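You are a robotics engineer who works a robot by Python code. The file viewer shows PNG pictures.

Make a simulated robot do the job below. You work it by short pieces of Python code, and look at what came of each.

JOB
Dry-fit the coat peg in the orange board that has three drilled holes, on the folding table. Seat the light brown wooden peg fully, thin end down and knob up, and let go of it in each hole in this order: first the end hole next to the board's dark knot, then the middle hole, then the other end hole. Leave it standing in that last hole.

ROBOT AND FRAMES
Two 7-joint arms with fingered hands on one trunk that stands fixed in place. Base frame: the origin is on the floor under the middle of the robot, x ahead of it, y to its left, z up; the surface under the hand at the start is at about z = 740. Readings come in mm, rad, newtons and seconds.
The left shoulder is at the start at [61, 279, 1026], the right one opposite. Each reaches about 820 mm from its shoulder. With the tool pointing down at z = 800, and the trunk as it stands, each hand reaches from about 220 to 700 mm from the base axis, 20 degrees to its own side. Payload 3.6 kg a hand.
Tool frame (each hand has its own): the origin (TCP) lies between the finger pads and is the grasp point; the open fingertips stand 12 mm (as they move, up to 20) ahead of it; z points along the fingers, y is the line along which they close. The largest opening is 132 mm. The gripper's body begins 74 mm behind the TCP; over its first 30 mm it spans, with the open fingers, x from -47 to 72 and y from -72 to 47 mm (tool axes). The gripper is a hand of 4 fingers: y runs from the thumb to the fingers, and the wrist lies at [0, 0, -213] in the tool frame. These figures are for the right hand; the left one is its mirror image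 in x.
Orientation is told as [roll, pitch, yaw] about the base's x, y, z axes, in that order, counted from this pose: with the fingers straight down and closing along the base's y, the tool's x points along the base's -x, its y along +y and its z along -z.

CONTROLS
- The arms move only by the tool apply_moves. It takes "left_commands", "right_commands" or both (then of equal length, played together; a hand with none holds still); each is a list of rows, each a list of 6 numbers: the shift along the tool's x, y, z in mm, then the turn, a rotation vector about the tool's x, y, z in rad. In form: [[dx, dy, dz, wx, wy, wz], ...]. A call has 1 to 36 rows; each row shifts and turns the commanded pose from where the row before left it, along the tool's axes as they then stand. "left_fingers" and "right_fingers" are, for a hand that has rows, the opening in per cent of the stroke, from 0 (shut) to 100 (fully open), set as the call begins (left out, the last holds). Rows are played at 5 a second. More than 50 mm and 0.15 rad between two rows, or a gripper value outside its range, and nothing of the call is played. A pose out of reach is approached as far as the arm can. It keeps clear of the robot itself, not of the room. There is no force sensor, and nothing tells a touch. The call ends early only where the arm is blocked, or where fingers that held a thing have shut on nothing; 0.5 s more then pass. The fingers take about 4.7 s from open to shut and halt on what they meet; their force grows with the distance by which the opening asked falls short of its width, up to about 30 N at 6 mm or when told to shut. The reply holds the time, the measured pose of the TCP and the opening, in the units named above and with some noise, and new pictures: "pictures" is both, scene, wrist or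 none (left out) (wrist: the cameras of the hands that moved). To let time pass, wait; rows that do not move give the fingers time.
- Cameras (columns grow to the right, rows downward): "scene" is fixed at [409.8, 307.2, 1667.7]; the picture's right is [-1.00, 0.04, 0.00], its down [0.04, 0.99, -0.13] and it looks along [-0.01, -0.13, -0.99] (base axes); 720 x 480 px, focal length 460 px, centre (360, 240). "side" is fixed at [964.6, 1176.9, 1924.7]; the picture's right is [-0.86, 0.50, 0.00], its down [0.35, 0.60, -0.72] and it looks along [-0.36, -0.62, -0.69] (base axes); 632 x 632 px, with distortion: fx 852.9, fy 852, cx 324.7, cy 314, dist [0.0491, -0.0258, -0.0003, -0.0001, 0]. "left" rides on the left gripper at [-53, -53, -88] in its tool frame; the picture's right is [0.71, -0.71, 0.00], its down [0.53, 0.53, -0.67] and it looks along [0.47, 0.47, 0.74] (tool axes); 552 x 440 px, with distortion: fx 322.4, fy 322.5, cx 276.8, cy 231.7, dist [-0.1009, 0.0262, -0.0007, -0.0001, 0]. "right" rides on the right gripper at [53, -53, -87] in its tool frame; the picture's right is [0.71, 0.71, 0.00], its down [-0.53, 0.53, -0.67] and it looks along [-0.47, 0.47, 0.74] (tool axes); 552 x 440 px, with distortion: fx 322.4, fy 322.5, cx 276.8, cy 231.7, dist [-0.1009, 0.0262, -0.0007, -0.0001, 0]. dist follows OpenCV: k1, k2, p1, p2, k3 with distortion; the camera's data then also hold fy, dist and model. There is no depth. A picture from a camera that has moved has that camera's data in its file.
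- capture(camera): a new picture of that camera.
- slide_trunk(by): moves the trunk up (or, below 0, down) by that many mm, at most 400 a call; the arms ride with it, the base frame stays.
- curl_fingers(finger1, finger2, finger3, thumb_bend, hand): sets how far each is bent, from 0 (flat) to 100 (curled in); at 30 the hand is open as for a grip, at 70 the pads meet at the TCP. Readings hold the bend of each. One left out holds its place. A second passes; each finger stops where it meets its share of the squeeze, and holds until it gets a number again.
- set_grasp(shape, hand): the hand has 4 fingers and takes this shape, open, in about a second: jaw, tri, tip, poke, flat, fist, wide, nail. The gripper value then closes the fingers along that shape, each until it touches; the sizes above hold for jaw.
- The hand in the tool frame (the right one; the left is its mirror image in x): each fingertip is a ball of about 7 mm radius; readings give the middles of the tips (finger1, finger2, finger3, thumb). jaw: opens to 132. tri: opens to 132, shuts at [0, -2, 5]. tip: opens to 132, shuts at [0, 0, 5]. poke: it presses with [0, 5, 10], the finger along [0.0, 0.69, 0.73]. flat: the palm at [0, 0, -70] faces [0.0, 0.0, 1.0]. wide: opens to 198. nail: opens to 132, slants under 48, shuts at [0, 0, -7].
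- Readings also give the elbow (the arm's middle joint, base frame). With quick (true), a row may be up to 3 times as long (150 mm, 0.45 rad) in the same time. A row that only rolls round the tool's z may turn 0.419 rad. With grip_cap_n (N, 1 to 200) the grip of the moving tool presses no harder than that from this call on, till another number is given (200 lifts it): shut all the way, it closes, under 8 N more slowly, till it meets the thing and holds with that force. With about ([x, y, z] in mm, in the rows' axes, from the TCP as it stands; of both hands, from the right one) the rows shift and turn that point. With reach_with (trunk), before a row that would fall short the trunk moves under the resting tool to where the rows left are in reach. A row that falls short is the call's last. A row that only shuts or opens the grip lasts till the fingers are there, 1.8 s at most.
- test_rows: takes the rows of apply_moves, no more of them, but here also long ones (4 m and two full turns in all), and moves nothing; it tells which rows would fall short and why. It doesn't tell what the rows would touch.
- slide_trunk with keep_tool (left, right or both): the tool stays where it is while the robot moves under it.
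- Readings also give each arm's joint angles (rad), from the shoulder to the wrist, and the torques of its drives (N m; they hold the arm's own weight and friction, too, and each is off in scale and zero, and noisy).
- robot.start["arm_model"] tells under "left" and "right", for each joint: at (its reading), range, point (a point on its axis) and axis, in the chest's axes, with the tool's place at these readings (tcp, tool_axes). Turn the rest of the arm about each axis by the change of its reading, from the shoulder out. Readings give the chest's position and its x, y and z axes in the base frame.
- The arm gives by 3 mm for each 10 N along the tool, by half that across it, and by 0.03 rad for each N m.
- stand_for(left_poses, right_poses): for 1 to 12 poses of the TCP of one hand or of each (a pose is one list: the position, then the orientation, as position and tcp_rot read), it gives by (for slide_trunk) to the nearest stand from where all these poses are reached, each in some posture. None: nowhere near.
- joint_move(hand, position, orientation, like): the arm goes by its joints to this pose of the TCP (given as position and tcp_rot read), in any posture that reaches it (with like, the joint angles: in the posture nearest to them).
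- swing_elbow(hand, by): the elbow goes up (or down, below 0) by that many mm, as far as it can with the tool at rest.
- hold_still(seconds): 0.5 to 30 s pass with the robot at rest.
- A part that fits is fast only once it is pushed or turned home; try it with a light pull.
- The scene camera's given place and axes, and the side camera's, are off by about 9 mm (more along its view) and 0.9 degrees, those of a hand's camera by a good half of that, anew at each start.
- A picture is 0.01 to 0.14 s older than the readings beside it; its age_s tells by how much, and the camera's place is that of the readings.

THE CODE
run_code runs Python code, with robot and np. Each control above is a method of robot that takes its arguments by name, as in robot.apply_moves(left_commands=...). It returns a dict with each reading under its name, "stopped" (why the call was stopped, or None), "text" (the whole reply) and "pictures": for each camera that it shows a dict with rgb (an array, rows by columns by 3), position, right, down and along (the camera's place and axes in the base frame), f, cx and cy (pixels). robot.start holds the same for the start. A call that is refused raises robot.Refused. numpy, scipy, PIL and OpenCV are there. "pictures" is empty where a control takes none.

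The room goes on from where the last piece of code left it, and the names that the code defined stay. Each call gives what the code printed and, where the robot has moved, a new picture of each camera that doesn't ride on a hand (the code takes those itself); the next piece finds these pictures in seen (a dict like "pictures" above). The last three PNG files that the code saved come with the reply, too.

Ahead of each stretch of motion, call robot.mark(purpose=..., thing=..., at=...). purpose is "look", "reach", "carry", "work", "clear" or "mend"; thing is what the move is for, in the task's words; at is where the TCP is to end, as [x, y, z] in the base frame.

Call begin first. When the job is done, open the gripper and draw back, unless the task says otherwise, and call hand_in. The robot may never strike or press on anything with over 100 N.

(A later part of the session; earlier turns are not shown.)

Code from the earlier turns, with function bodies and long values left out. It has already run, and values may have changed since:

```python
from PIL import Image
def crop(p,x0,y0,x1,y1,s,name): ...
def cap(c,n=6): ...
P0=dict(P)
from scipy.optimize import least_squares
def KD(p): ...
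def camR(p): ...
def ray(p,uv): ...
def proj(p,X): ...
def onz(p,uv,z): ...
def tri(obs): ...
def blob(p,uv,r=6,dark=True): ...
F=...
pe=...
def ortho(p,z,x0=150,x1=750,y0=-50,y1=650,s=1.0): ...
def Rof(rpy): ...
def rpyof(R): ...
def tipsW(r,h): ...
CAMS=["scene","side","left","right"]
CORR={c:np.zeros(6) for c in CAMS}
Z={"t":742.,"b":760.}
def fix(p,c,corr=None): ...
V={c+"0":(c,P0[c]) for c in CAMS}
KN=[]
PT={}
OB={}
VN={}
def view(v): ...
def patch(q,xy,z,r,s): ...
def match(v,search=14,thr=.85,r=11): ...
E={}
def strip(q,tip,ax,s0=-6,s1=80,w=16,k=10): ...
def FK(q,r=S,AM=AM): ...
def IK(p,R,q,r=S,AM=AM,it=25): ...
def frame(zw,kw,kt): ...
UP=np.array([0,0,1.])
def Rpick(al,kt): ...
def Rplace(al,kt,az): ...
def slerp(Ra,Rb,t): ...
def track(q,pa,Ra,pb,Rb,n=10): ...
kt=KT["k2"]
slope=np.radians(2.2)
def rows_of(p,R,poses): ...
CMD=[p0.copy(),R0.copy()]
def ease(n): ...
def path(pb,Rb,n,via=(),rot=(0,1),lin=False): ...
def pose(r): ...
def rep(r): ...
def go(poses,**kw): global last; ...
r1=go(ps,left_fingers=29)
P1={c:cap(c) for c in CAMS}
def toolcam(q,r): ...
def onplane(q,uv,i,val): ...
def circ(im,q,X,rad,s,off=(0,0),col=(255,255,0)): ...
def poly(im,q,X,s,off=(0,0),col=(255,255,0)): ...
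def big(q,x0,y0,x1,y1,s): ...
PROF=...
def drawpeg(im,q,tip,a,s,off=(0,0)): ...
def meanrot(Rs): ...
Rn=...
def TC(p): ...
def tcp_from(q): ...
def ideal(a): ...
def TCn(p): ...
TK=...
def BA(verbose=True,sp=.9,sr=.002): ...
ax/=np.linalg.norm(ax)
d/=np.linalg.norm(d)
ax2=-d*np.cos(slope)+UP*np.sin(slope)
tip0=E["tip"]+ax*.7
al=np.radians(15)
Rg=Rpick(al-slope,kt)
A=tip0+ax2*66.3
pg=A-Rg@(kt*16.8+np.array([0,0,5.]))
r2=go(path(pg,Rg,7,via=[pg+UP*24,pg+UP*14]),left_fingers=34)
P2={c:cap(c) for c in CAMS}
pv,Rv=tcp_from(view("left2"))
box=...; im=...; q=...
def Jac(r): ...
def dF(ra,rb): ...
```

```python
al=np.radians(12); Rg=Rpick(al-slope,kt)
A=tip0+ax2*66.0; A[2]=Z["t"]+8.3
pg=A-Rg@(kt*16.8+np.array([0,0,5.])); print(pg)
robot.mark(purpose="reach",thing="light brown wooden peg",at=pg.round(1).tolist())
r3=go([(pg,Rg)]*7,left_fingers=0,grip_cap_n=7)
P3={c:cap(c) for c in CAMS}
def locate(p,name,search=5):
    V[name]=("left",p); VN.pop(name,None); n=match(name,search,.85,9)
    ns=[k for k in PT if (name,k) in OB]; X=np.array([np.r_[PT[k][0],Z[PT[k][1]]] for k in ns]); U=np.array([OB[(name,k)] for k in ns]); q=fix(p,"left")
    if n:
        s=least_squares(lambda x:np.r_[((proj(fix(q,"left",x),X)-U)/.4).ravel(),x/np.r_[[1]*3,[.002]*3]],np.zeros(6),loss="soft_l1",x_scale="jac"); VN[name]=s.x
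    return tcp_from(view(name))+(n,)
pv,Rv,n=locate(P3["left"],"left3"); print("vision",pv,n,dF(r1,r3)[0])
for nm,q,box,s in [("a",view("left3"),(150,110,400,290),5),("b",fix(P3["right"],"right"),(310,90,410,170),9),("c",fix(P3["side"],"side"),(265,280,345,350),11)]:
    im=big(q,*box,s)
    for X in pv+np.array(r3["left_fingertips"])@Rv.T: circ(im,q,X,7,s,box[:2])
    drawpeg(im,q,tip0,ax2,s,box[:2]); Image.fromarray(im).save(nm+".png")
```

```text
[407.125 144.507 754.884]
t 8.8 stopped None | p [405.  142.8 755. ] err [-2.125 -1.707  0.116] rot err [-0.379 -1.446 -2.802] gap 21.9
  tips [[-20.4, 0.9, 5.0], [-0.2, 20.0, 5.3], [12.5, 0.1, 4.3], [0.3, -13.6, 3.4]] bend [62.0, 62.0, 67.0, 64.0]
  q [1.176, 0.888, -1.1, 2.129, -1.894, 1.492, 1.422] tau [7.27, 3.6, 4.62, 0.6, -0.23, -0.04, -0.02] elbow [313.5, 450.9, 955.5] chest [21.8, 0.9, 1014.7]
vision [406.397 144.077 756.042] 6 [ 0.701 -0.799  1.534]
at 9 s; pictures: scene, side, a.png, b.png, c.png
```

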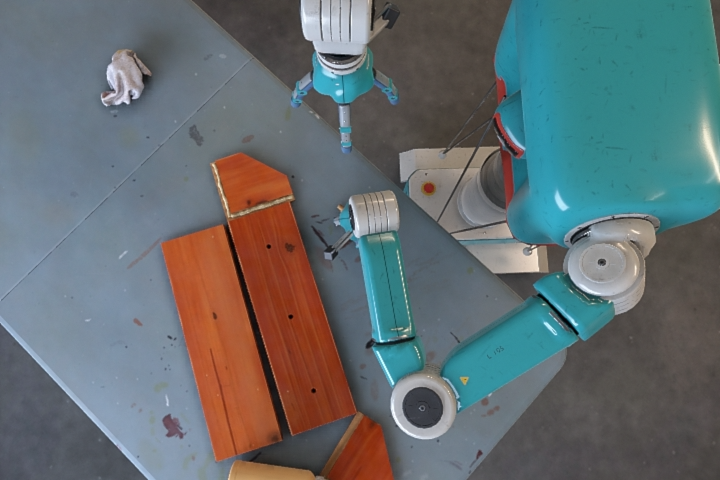

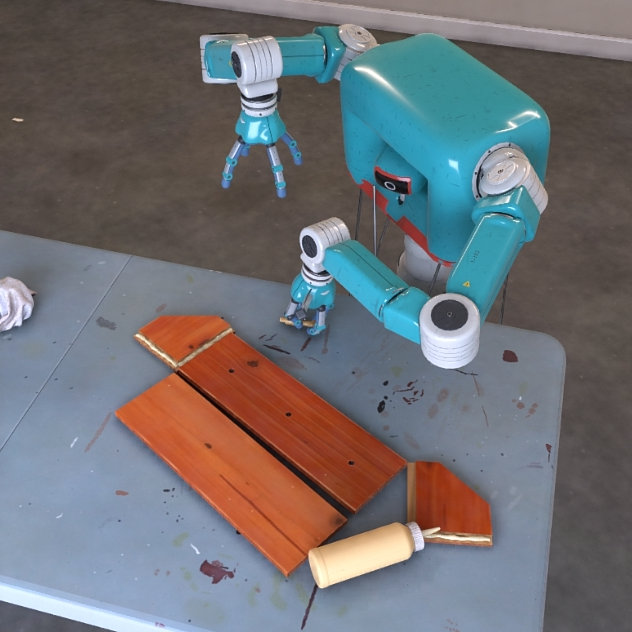

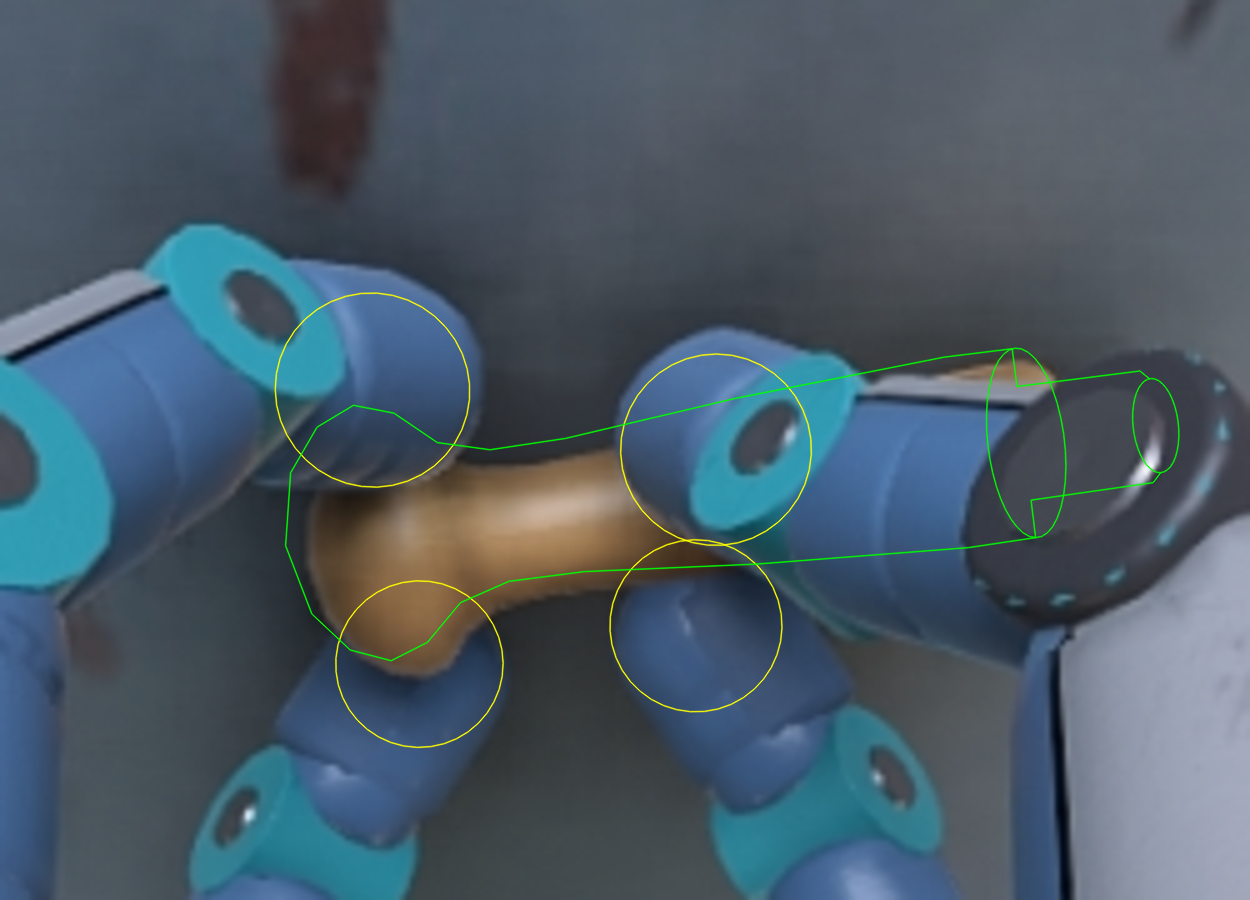

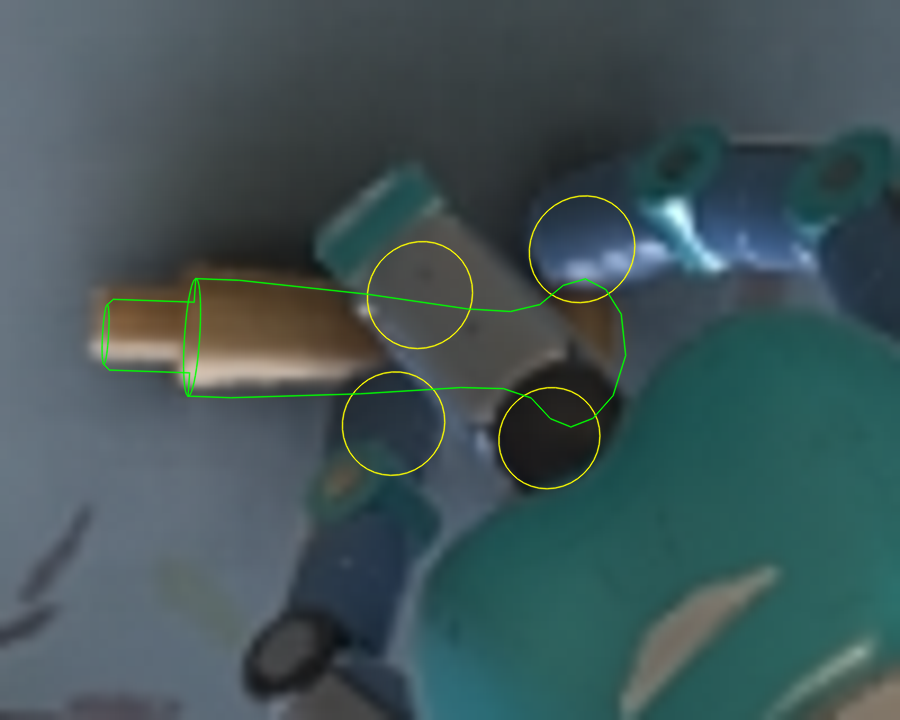

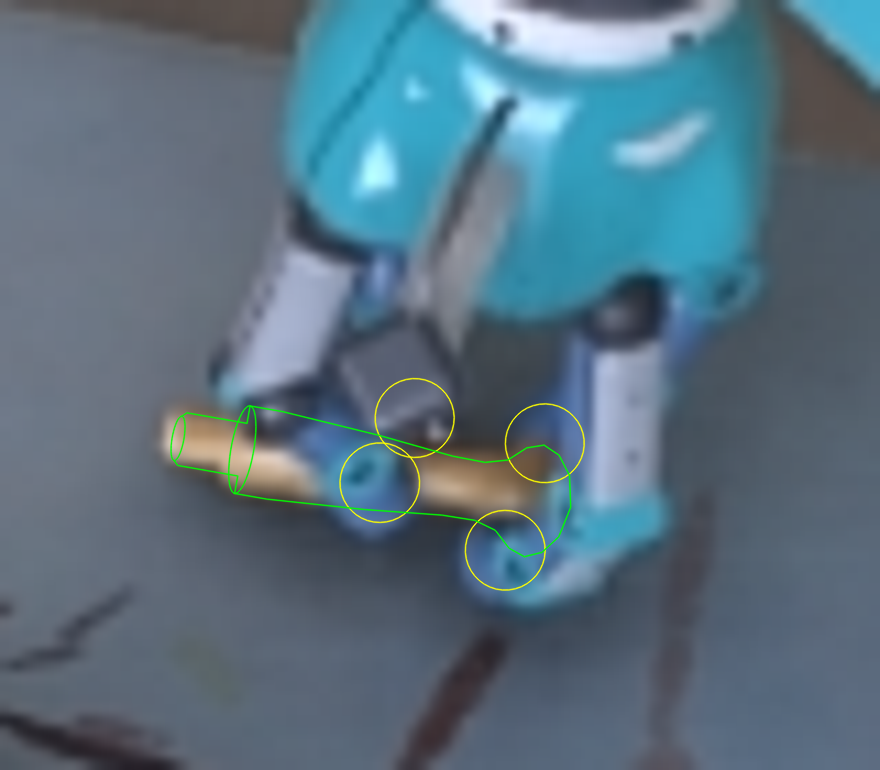

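```python
robot.mark(purpose="carry",thing="light brown wooden peg",at=(pg+UP*28).round(1).tolist())
r4=go(path(pg+UP*28,Rg,5))
P4={c:cap(c) for c in CAMS}
pv,Rv,n=locate(P4["left"],"left4"); print("vision",pv,n,dF(r1,r4)[0])
for nm,q,box,s in [("a",view("left4"),(150,110,400,290),5),("b",fix(P4["right"],"right"),(310,90,410,170),9),("c",fix(P4["side"],"side"),(265,270,345,340),11)]:
    im=big(q,*box,s)
    drawpeg(im,q,tip0+UP*27+d*1.5,ax2,s,box[:2]); Image.fromarray(im).save(nm+".png")
```

```text
t 10.0 stopped None | p [406.7 144.2 781.9] err [-0.425 -0.307 -0.984] rot err [-0.379 -1.446 -2.802] gap 21.4
  tips [[-20.4, 0.9, 5.0], [-0.4, 19.1, 5.0], [12.9, 0.1, 4.5], [0.1, -12.7, 4.3]] bend [62.0, 63.0, 67.0, 65.0]
  q [1.222, 0.904, -1.058, 2.147, -1.826, 1.532, 1.433] tau [8.25, 3.81, 5.18, 1.11, -0.07, 0.03, 0.04] elbow [317.9, 453.5, 970.4] chest [22.1, 0.9, 1014.6]
vision [407.069 144.681 781.689] 8 [ 1.957 -1.61  -1.724]
at 10 s; pictures: scene, side, a.png, b.png, c.png
```

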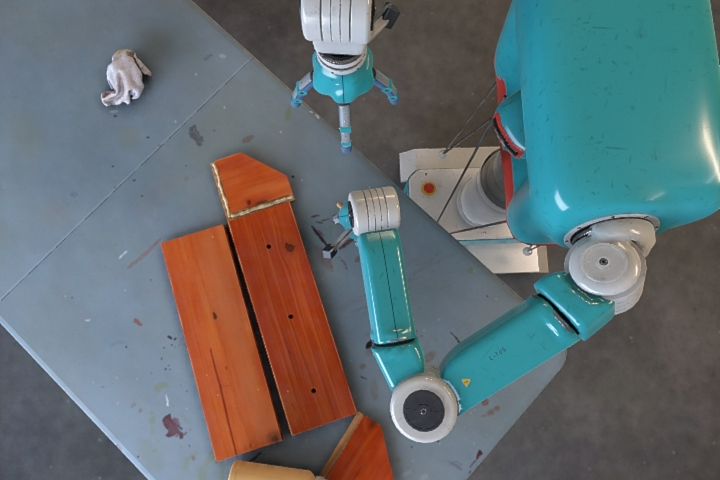

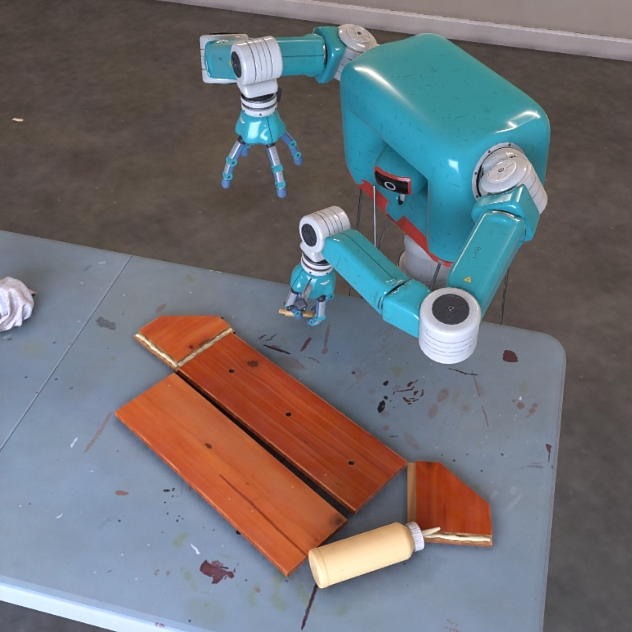

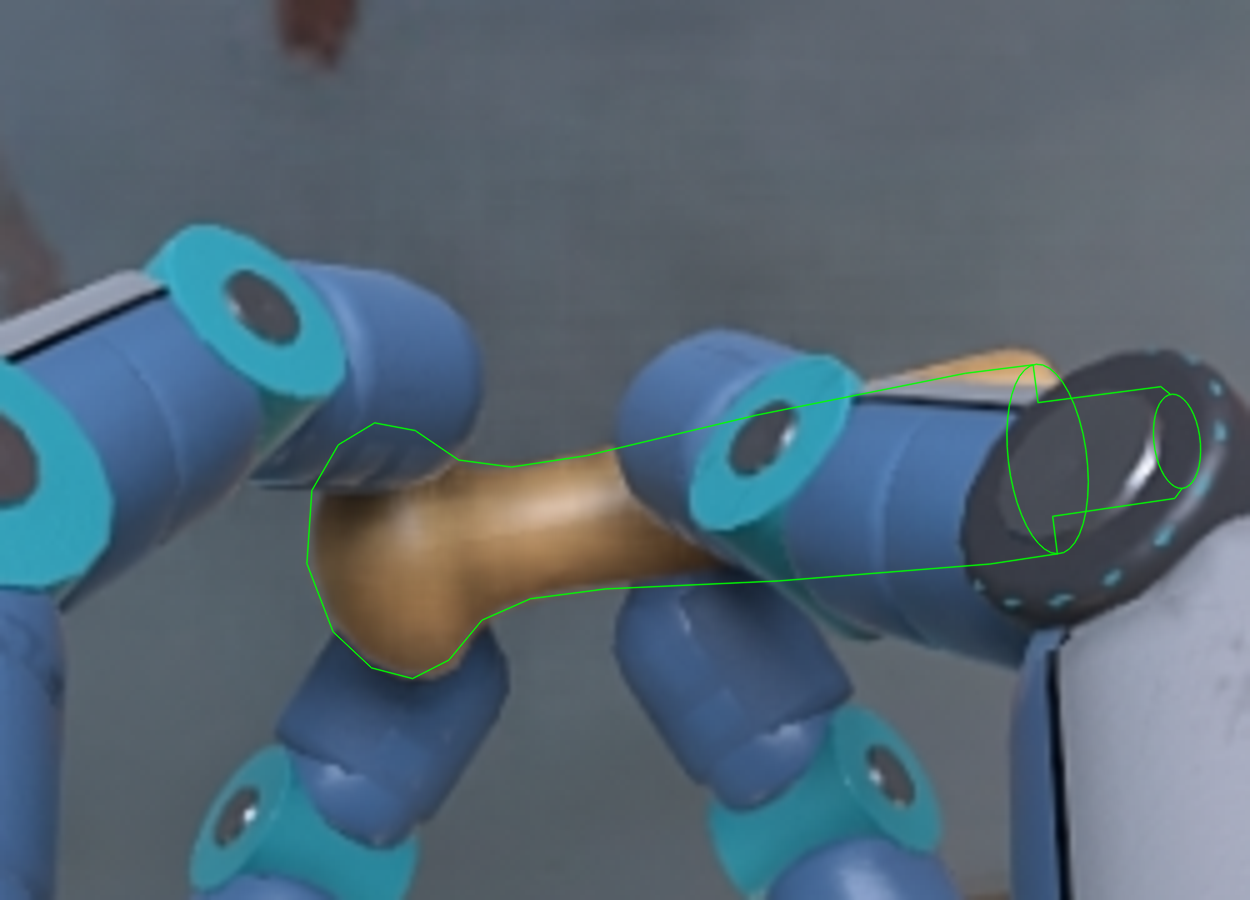

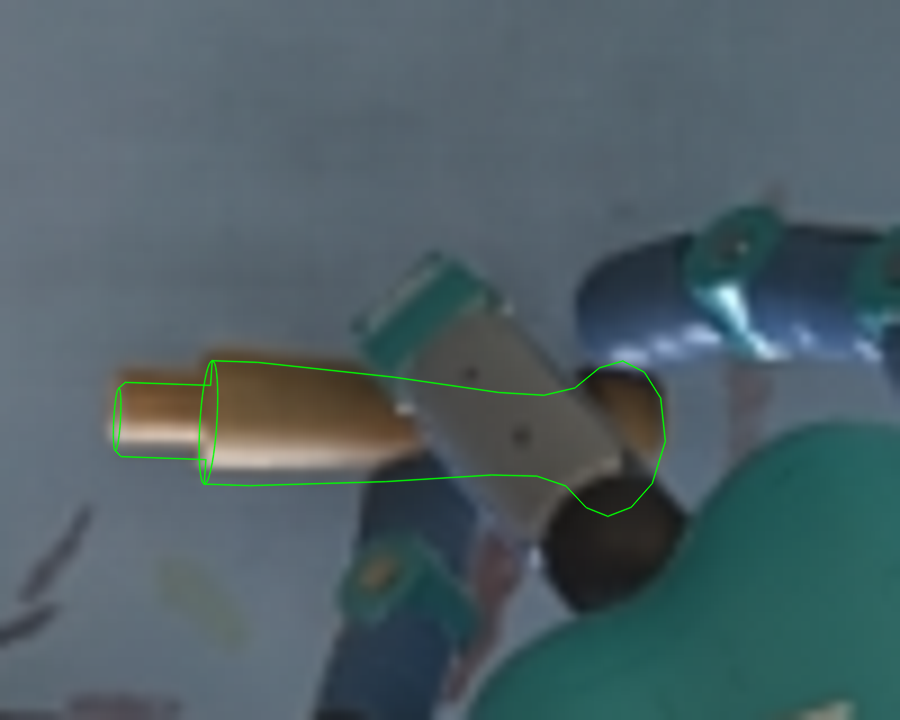

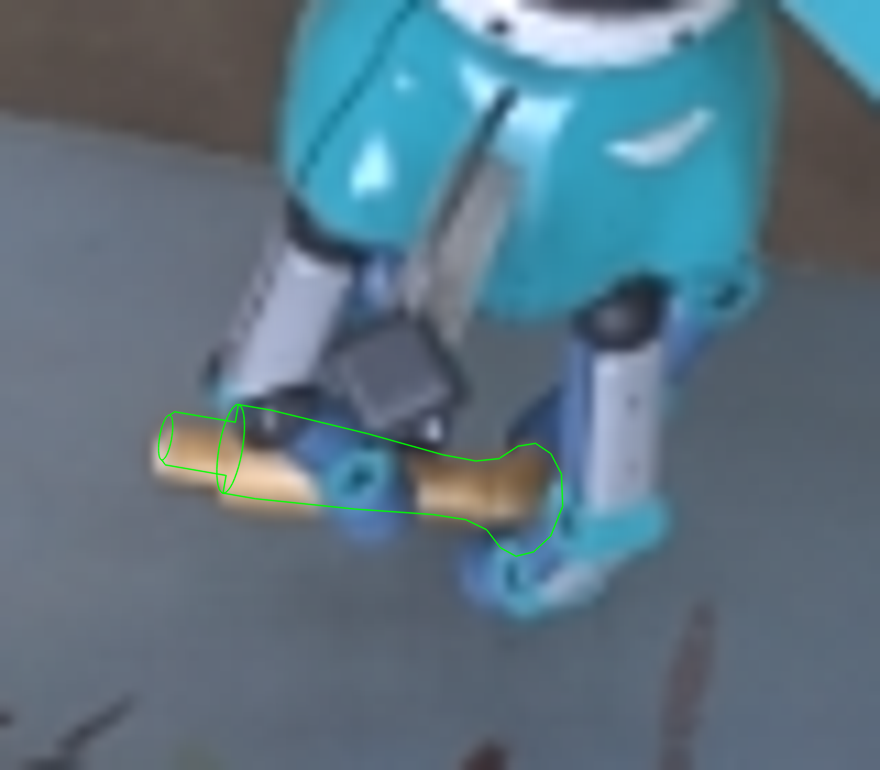

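```python
r5=robot.hold_still(seconds=1.0); rep(r5)
P5={c:cap(c) for c in CAMS}
from scipy.ndimage import map_coordinates, gaussian_filter1d
def samp(q,uv):
    im=q["rgb"].astype(float); return np.stack([map_coordinates(im[...,k],[uv[:,1],uv[:,0]],order=1) for k in range(3)],1)
def rad(s): return np.interp(s,PROF[:,0],PROF[:,1])
def silpt(q,tip,a,s,sg,dr=0):
    if sg==0: return tip+a*(s+(dr if s>30 else -dr))
    n=np.cross(a,tip+a*s-q["position"]); n/=np.linalg.norm(n); return tip+a*s+sg*n*(rad(s)+dr)
a=big(P4["left"],200,160,400,260,5); b=big(P5["left"],200,160,400,260,5)
Image.fromarray(np.vstack([a,b,np.clip(128+3*(b.astype(int)-a),0,255).astype(np.uint8)])).save("a.png")
Image.fromarray(np.vstack([np.hstack([big(Pq["side"],270,295,330,330,9),big(Pq["right"],315,115,375,150,9)]) for Pq in (P4,P5)])).save("b.png")
```

```text
t 11.0 stopped None | p [406.7 144.2 781.7] err [-0.425 -0.307 -1.184] rot err [-0.379 -1.446 -2.802] gap 21.1
  tips [[-20.4, 0.9, 5.0], [-0.4, 19.1, 5.0], [12.9, 0.1, 4.5], [0.1, -12.7, 4.3]] bend [63.0, 63.0, 67.0, 65.0]
  q [1.22, 0.904, -1.059, 2.147, -1.826, 1.532, 1.433] tau [8.08, 3.39, 5.24, 0.94, -0.11, -0.03, -0.01] elbow [316.3, 448.9, 969.7] chest [22.1, 0.9, 1014.6]
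at 11 s; pictures: scene, side, a.png, b.png
```

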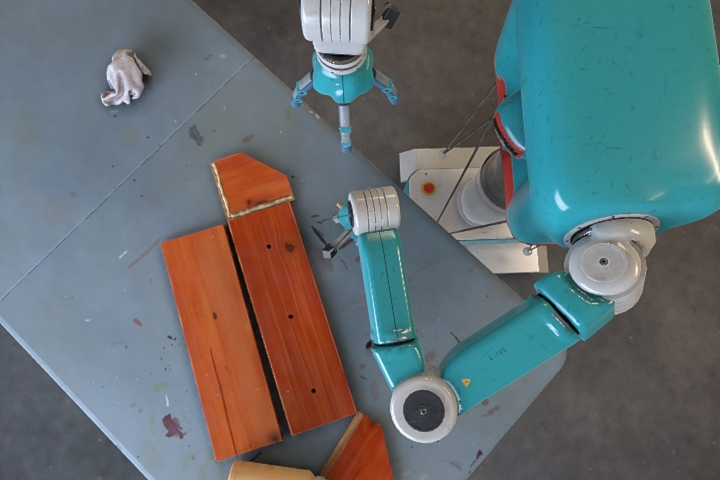

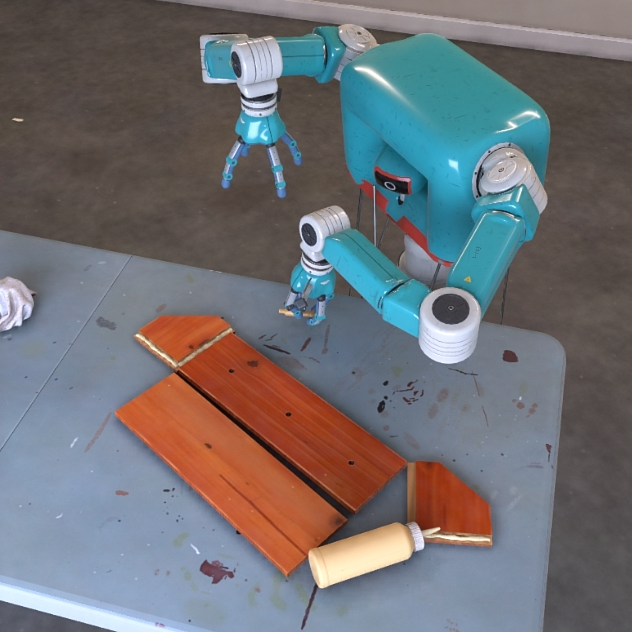

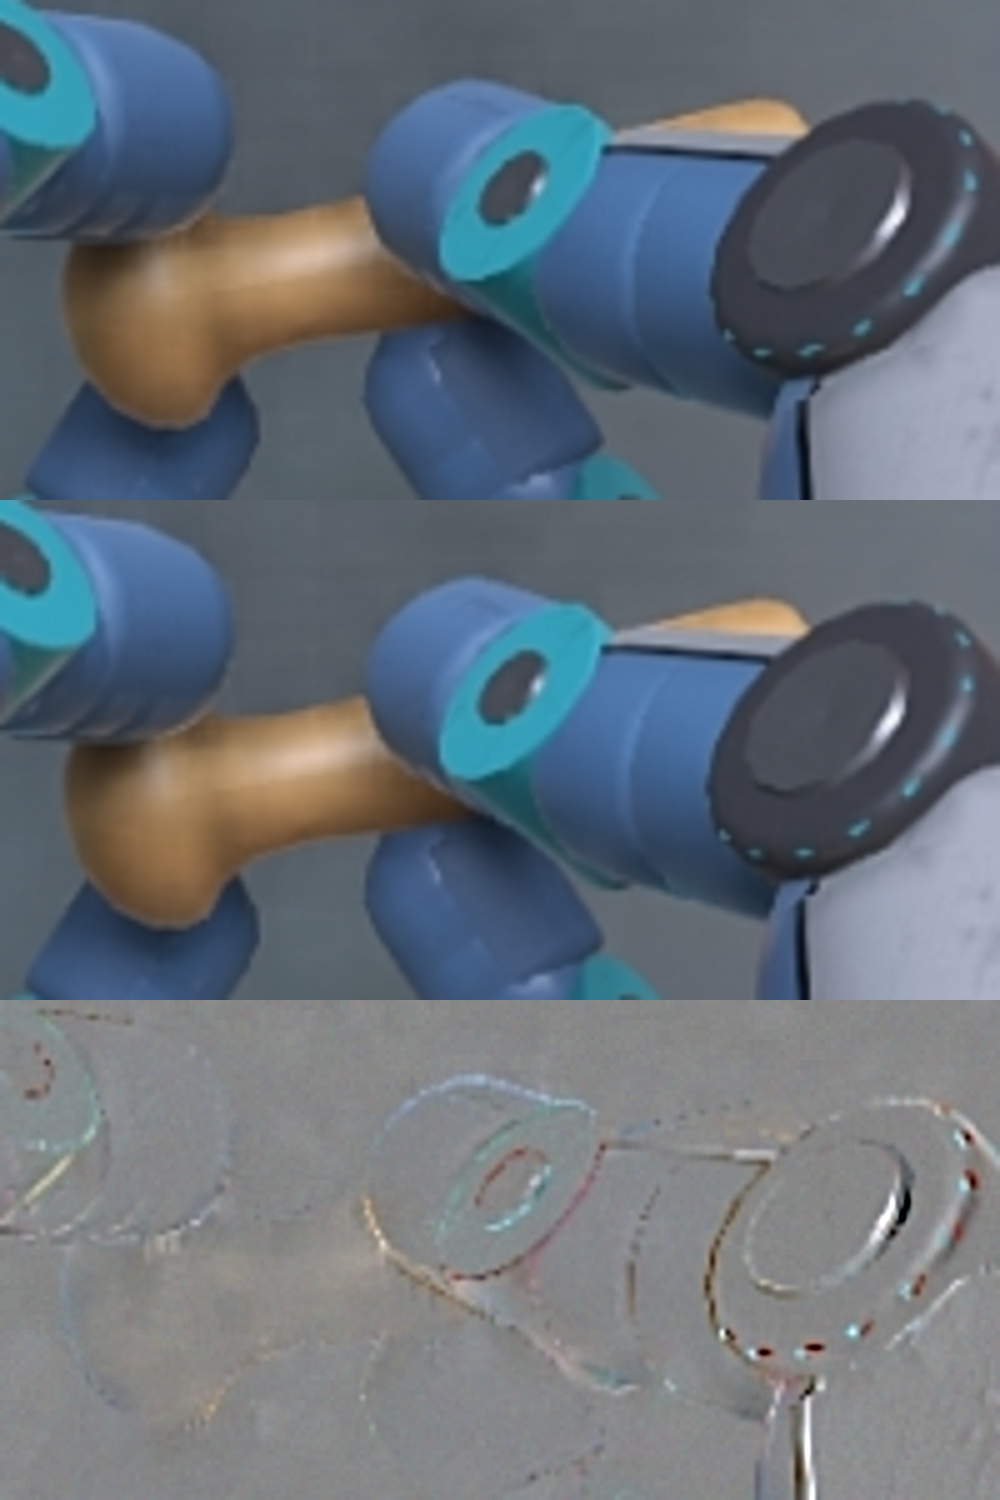

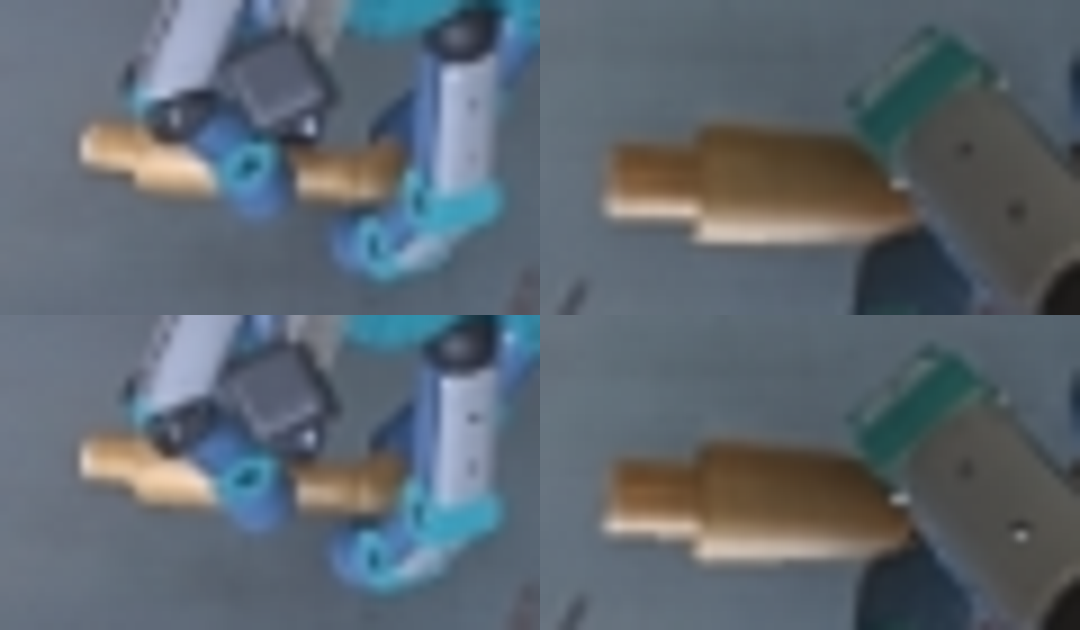

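```python
def edges(q,tip,a,items,w=3.,thr=None):
    out=[]
    for s,sg in items:
        u0=proj(q,silpt(q,tip,a,s,sg))[0]; u1=proj(q,silpt(q,tip,a,s,sg,1))[0]; n=(u1-u0); sc=np.linalg.norm(n); n/=sc
        W=max(w*sc,2.2); t=np.arange(-W,W+.01,.1); c=samp(q,u0+np.outer(t,n))
        c=(c/255)**1.5
        ci,co=c[:4].mean(0),c[-4:].mean(0)
        g=gaussian_filter1d(c,5,axis=0,order=1); m=np.clip(g@(co-ci),0,None); k=m.argmax()
        if k<3 or k>len(t)-4: continue
        mm=np.clip(m-.5*m.max(),0,None)*(abs(t-t[k])<1.3); out.append((s,sg,u0+n*(mm@t)/mm.sum(),n,sc))
    return out
def fitpeg(vs,tip,a,ws=(3,1.5,1.2),prior=None):
    for w in ws:
        ED=[edges(q,tip,a,it,w) for q,it,sig in vs]
        e1=np.cross(a,[.3,.5,.8]); e1/=np.linalg.norm(e1); e2=np.cross(a,e1)
        def un(x): b=a+e1*x[3]/50+e2*x[4]/50; return tip+x[:3],b/np.linalg.norm(b)
        def res(x):
            t,b=un(x); r=[]
            for j,((q,it,sig),ed) in enumerate(zip(vs,ED)):
                r+=[(proj(q,silpt(q,t,b,s,sg,x[5+j]))[0]-u)@n/sc/sig for s,sg,u,n,sc in ed]+[x[5+j]/.1]
            return np.r_[r,x[:5]/10,prior(t,b) if prior else []]
        S_=least_squares(res,np.zeros(5+len(vs)),loss="soft_l1"); tip,a=un(S_.x)
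    print("fit rms",np.sqrt((S_.fun**2).mean()).round(2),"dr",S_.x[5:],"sd",np.sqrt(np.diag(np.linalg.inv(S_.jac.T@S_.jac)))[:5]); return tip,a
def rng(a,b,sg,st=1.5): return [(s,g) for s in np.arange(a,b+.01,st) for g in ([1,-1] if sg==2 else [sg])]
pv,Rv,n=locate(P5["left"],"left5")
ql,qr,qs=view("left5"),fix(fix(P5["right"],"right"),"right",VN["right1"]),fix(P5["side"],"side")
t=tip0+UP*24.5+d*1.5; a=-d
for q in(ql,qr,qs): print(proj(q,silpt(q,t,a,30,1))-proj(q,silpt(q,t,a,30,-1)))
print(P5["right"]["position"],P1["right"]["position"],P0["right"]["position"],blob(P5["right"],F["h1"]["right"]),OB[("right1","h1")],F["h1"]["right"])
def upsg(q,t,a): return 1 if (proj(q,silpt(q,t,a,30,1))-proj(q,silpt(q,t,a,30,-1)))[0,1]<0 else -1
ul=upsg(ql,t,a); us=upsg(qs,t,a)
ITL=rng(15,21,ul)+rng(50,57,ul)+rng(49,57,-ul)+rng(65,67,-ul,1)+[(72.7,0)]*2
tp,ap=fitpeg([(ql,ITL,.2),(qr,rng(3,9,2)+rng(15,30,2)+[(0,0)]*3,.25),(qs,rng(3,8,2)+rng(15,25,-us)+rng(48,56,2),.4)],t,a)
print(tp,ap); tipT=Rv.T@(tp-pv); aT=Rv.T@ap; lat=np.cross(kt,[0,0,1]); KB=np.c_[kt,lat,[0,0,1]]
print("tool (k,lat,z)",tipT@KB,aT@KB,np.degrees(np.arcsin(-aT[2])))
for nm,q,box,s in [("a",ql,(150,110,400,290),5),("b",qr,(310,90,410,170),9),("c",qs,(265,270,345,340),11)]:
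    im=big(q,*box,s); drawpeg(im,q,tp,ap,s,box[:2]); Image.fromarray(im).save(nm+".png")
```

```text
[[ 3.595 34.189]]
[[  0.715 -12.228]]
[[ 1.459 -7.203]]
[ 365.5  -43.9 1116.7] [ 365.5  -43.9 1116.7] [ 365.3  -43.9 1116.5] [282.678 224.372] [282.637 224.423] [282.712 224.225]
fit rms 2.12 dr [-0.579 -0.255 -1.533] sd [0.12  0.134 0.192 0.149 0.414]
[443.042 107.383 770.15 ] [-0.699  0.714  0.052]
tool (k,lat,z) [-48.934   0.153  20.863] [ 0.975  0.003 -0.222] 12.811586900548441
at 11 s; pictures: a.png, b.png, c.png
```

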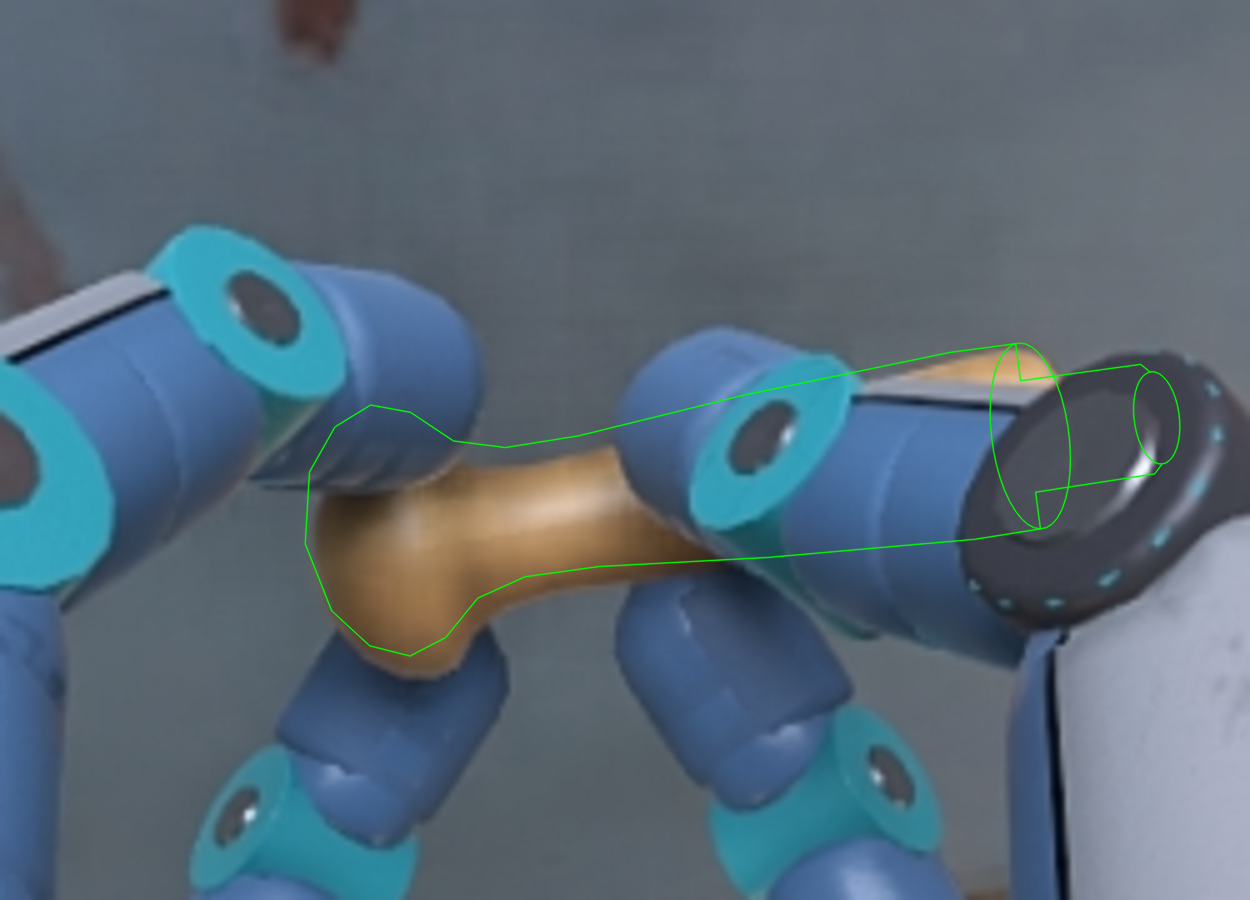

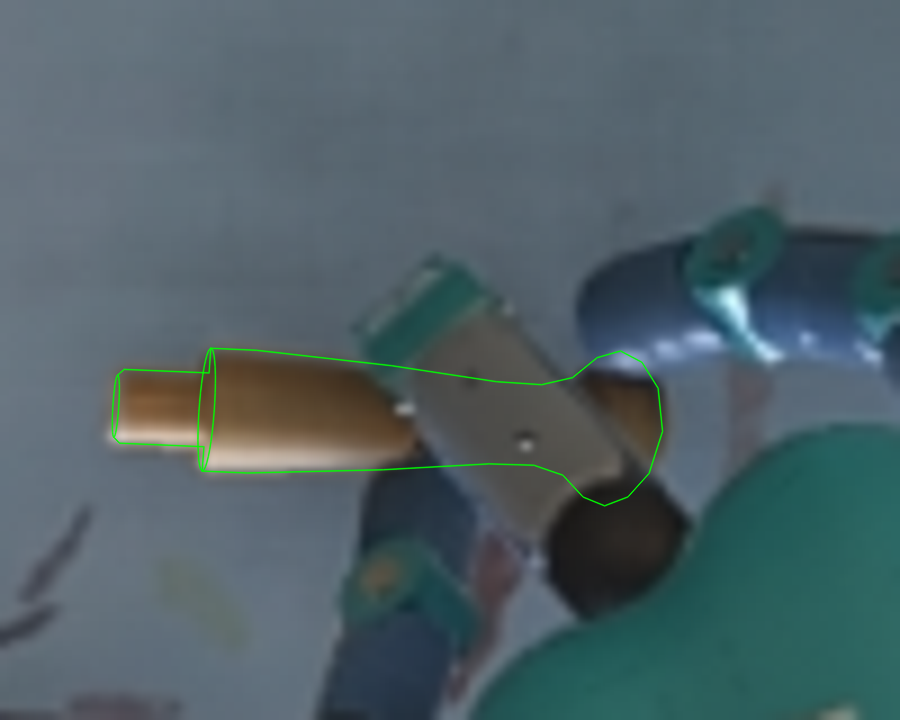

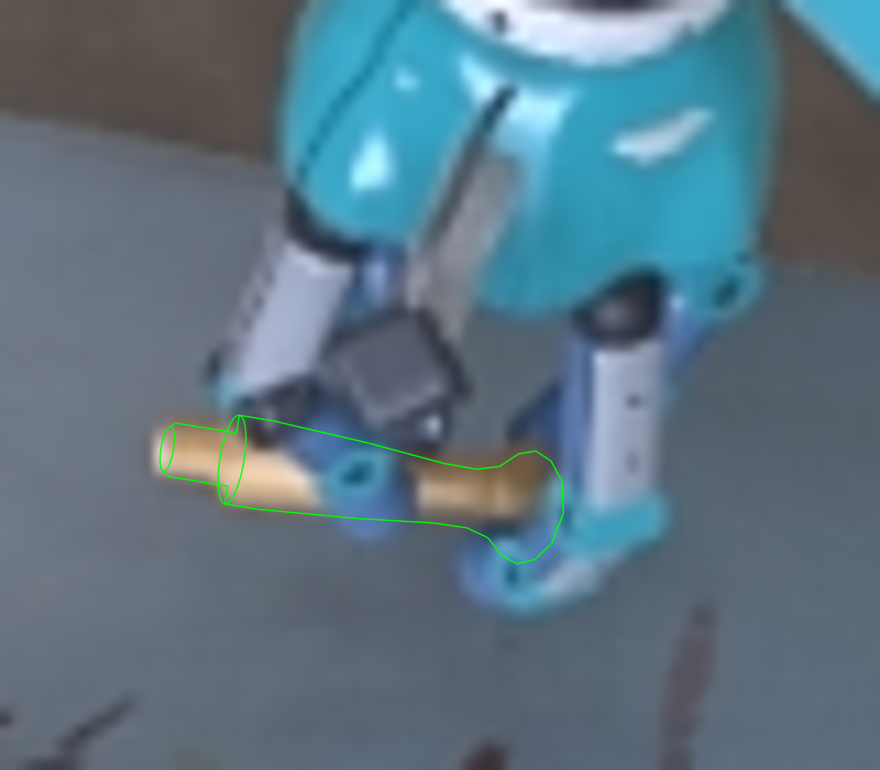

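```python
def pegness(c):
    R_,G_,B_=c[...,0]+1,c[...,1],c[...,2]
    return np.minimum(((R_-B_)/(R_+B_)-.06)/.2,(G_/R_-.58)/.2)
def edges(q,tip,a,items,w=3.):
    out=[]
    for s,sg in items:
        u0=proj(q,silpt(q,tip,a,s,sg))[0]; u1=proj(q,silpt(q,tip,a,s,sg,1))[0]; n=(u1-u0); sc=np.linalg.norm(n); n/=sc
        W=max(w*sc,1.6); t=np.arange(-W,W+.01,.05); f=pegness(samp(q,u0+np.outer(t,n)))
        k=np.where((f[:-1]>0)&(f[1:]<=0))[0]
        if len(k): k=k[np.abs(t[k]).argmin()]; out.append((s,sg,u0+n*(t[k]+.025),n,sc))
    return out
# check the bias of the method on the lying peg
t_,a_=fitpeg([(view("left2"),rng(35,57,2)+rng(65,67,2,1)+[(72.7,0)]*2,.2),(view("left1"),rng(15,40,2)+rng(3,9,ul),.2),(view("right0"),rng(3,9,2)+rng(15,56,2)+[(0,0),(72.7,0)]*3,.25),(view("side0"),rng(3,8,2)+rng(16,56,2),.4)],tip0,ax2); print(t_-tip0,a_,ax2)
tp,ap=fitpeg([(ql,ITL,.2),(qr,rng(3,9,2)+rng(15,30,2)+[(0,0)]*3,.25),(qs,rng(3,8,2)+rng(15,25,-us)+rng(48,56,2),.4)],t,a)
print(tp,ap); tipT=Rv.T@(tp-pv); aT=Rv.T@ap
print("tool (k,lat,z)",tipT@KB,aT@KB,np.degrees(np.arcsin(-aT[2])))
for nm,q,box,s in [("a",ql,(150,110,400,290),5),("b",qr,(310,90,410,170),9),("c",qs,(265,270,345,340),11)]:
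    im=big(q,*box,s); drawpeg(im,q,tp,ap,s,box[:2]); Image.fromarray(im).save(nm+".png")
```

```text
fit rms 1.43 dr [0.386 0.576 0.576 1.507] sd [0.082 0.082 0.112 0.084 0.16 ]
[-0.448 -0.688 -0.875] [-0.695  0.717  0.05 ] [-0.699  0.714  0.038]
fit rms 1.34 dr [ 0.167 -0.437  0.383] sd [0.17  0.179 0.256 0.156 0.651]
[443.502 106.676 769.912] [-0.712  0.698  0.073]
tool (k,lat,z) [-49.708   0.316  21.239] [ 0.97   0.023 -0.241] 13.972530083119352
at 11 s; pictures: a.png, b.png, c.png
```

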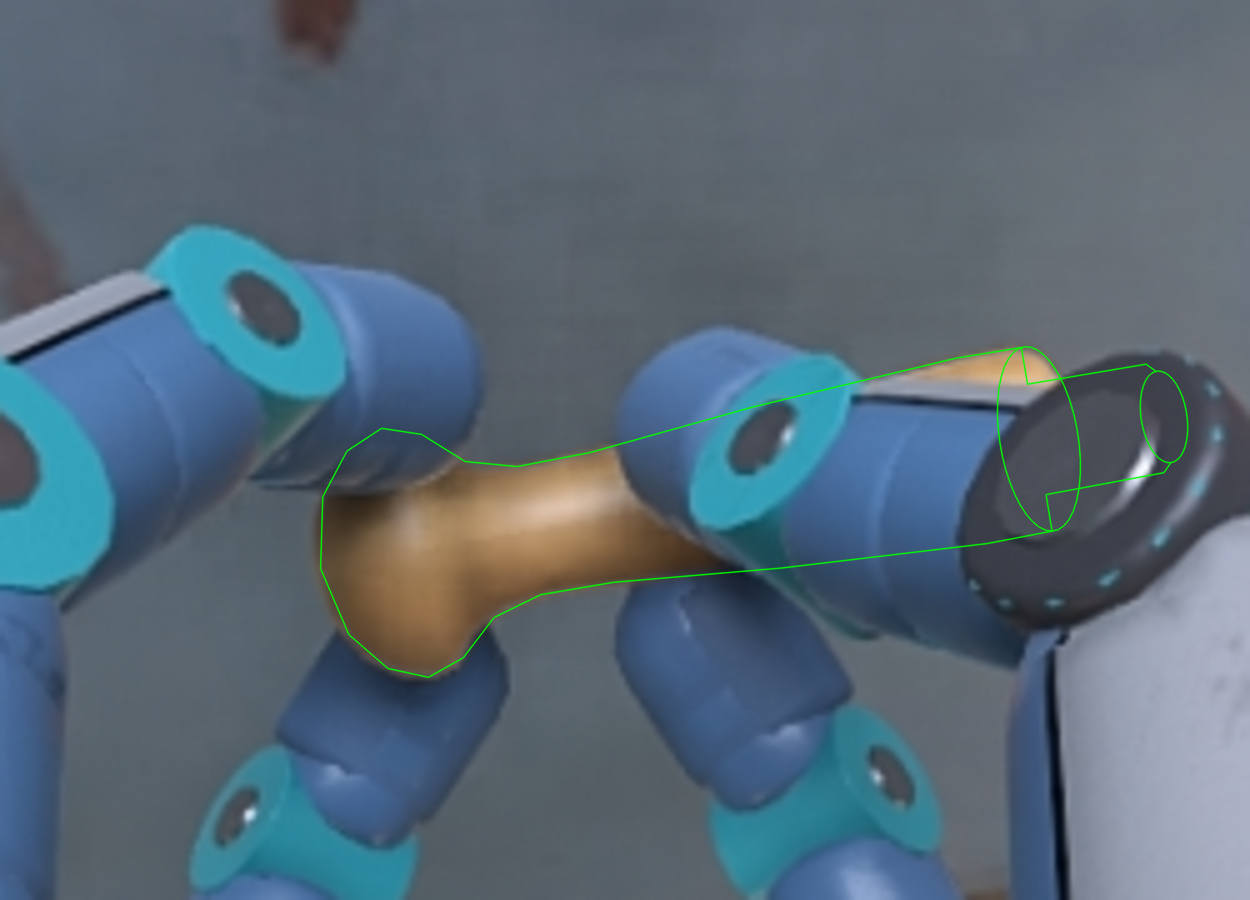

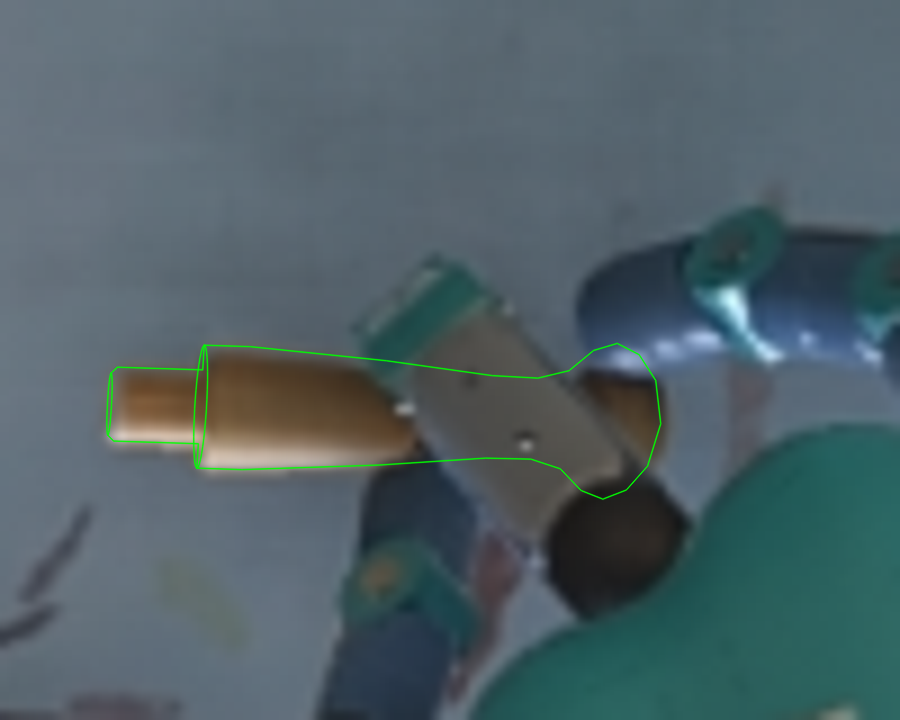

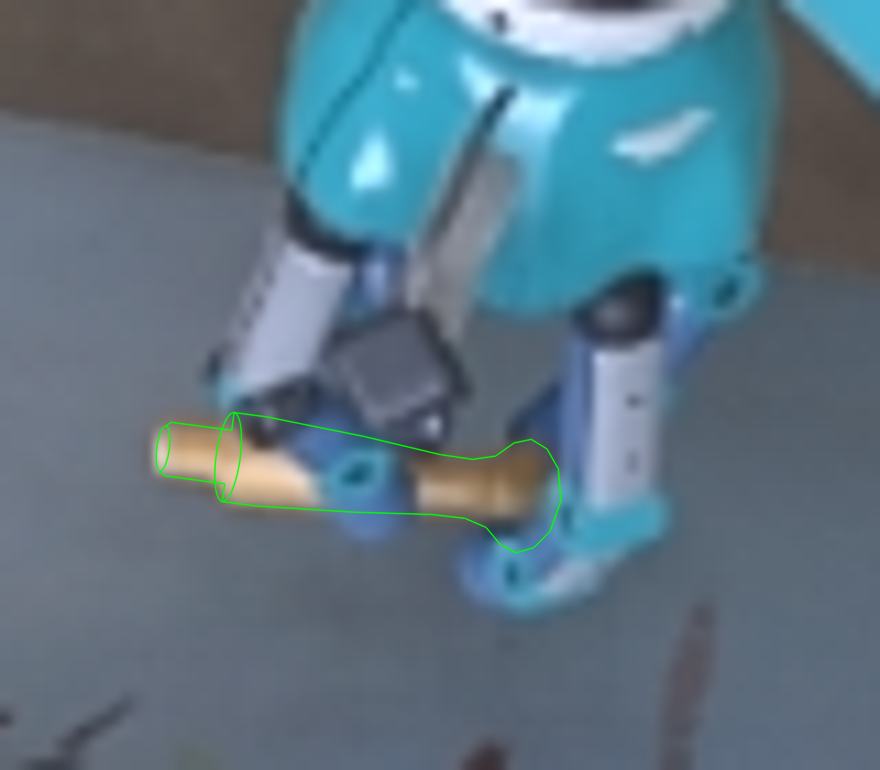

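```python
tipT=KB@np.array([-49.,.7,22.]); aT=KB@np.array([np.cos(np.radians(15.2)),.003,-np.sin(np.radians(15.2))]); aT/=np.linalg.norm(aT)
def Rup(az,aT):
    zt=np.array([0,0,1.]); ht=zt-aT*(aT@zt); ht/=np.linalg.norm(ht); h=np.array([np.cos(np.radians(az)),np.sin(np.radians(az)),0])
    return np.c_[UP,h,np.cross(UP,h)]@np.c_[aT,ht,np.cross(aT,ht)].T
def H(h): return np.r_[PT[h][0],Z["b"]]
Rp=Rup(-65,aT); pb=H("h1")+UP*12-Rp@tipT
ps=path(pb,Rp,28,via=[CMD[0]+np.array([40,30,60]),pb+np.array([0,10,55])])
rows=rows_of(*CMD,ps); print(pb,np.array([[np.linalg.norm(r[:3]),np.linalg.norm(r[3:])] for r in rows]).max(0))
tt=robot.test_rows(left_commands=rows)["text"]; print(tt)
KP=np.array([tipT,[-62,-62,-100],[0,0,-213],[0,0,-80]])
for p_,R_ in ps[::3]: print((p_+KP@R_.T).round().tolist())
if tt.startswith("every row"):
    robot.mark(purpose="carry",thing="light brown wooden peg to the end hole next to the knot",at=(H("h1")-UP*12-Rp@tipT).round(1).tolist())
    r6=go(ps)
    P6={c:cap(c) for c in CAMS}
    crop(P6["left"],0,0,552,440,2,"a.png")
    def around(q,X,w,s,dy=0):
        u=proj(q,X)[0].round().astype(int); box=(u[0]-w,u[1]-w+dy,u[0]+w,u[1]+w+dy); return big(q,*box,s),box[:2]
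    def QS(Pq): return {"right":fix(fix(dict(Pq["right"],**{k:P1["right"][k] for k in["position","right","down","along"]}),"right"),"right",VN["right1"]),"side":fix(Pq["side"],"side"),"scene":fix(Pq["scene"],"scene")}
    Q=QS(P6)
    Image.fromarray(around(Q["right"],H("h1")+UP*40,45,11)[0]).save("b.png")
    Image.fromarray(np.hstack([around(Q[c],H("h1")+UP*40,35,10)[0] for c in["side","scene"]])).save("c.png")
```

```text
[581.634 194.062 816.253] [12.087  0.132]
every row is in reach
left fingertips at the last pose, as now bent (base frame): [[571.0, 179.0, 828.0], [596.0, 190.0, 828.0], [590.0, 194.0, 806.0], [573.0, 187.0, 806.0]]
[[444.0, 107.0, 770.0], [458.0, 219.0, 881.0], [383.0, 172.0, 994.0], [399.0, 155.0, 862.0]]
[[455.0, 117.0, 780.0], [465.0, 238.0, 882.0], [408.0, 189.0, 1003.0], [413.0, 165.0, 873.0]]
[[480.0, 135.0, 793.0], [476.0, 269.0, 878.0], [455.0, 228.0, 1013.0], [443.0, 186.0, 888.0]]
[[511.0, 156.0, 804.0], [484.0, 297.0, 871.0], [502.0, 276.0, 1011.0], [480.0, 211.0, 897.0]]
[[540.0, 174.0, 807.0], [486.0, 312.0, 862.0], [535.0, 323.0, 995.0], [513.0, 234.0, 899.0]]
[[565.0, 187.0, 805.0], [483.0, 313.0, 854.0], [552.0, 361.0, 970.0], [538.0, 254.0, 892.0]]
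[[582.0, 194.0, 796.0], [477.0, 301.0, 849.0], [550.0, 385.0, 938.0], [554.0, 266.0, 879.0]]
[[589.0, 194.0, 783.0], [470.0, 277.0, 845.0], [530.0, 392.0, 905.0], [558.0, 270.0, 861.0]]
[[588.0, 190.0, 769.0], [464.0, 254.0, 843.0], [506.0, 385.0, 881.0], [553.0, 267.0, 844.0]]
[[586.0, 187.0, 763.0], [461.0, 245.0, 842.0], [495.0, 380.0, 872.0], [549.0, 264.0, 837.0]]
t 14.1 stopped stopped in row 14 (left hand): the held thing left the tool; the commanded pose is now the measured one | p [503.7 181.9 839.8] err [-77.934 -12.162  23.547] rot err [  575.505  -841.345 -1107.802] gap 4.0
  tips [[-11.2, 0.2, 4.6], [-0.1, 11.9, 5.2], [6.9, 0.2, 5.2], [0.1, -8.4, 5.5]] bend [68.0, 67.0, 70.0, 70.0]
  q [1.077, 0.953, -0.754, 1.477, -1.114, 1.417, 1.777] tau [9.75, 4.89, 5.11, 1.53, 0.41, -0.07, 0.1] elbow [294.6, 476.7, 951.7] chest [22.1, 1.1, 1014.6]
at 15 s; pictures: scene, side, a.png, b.png, c.png
```

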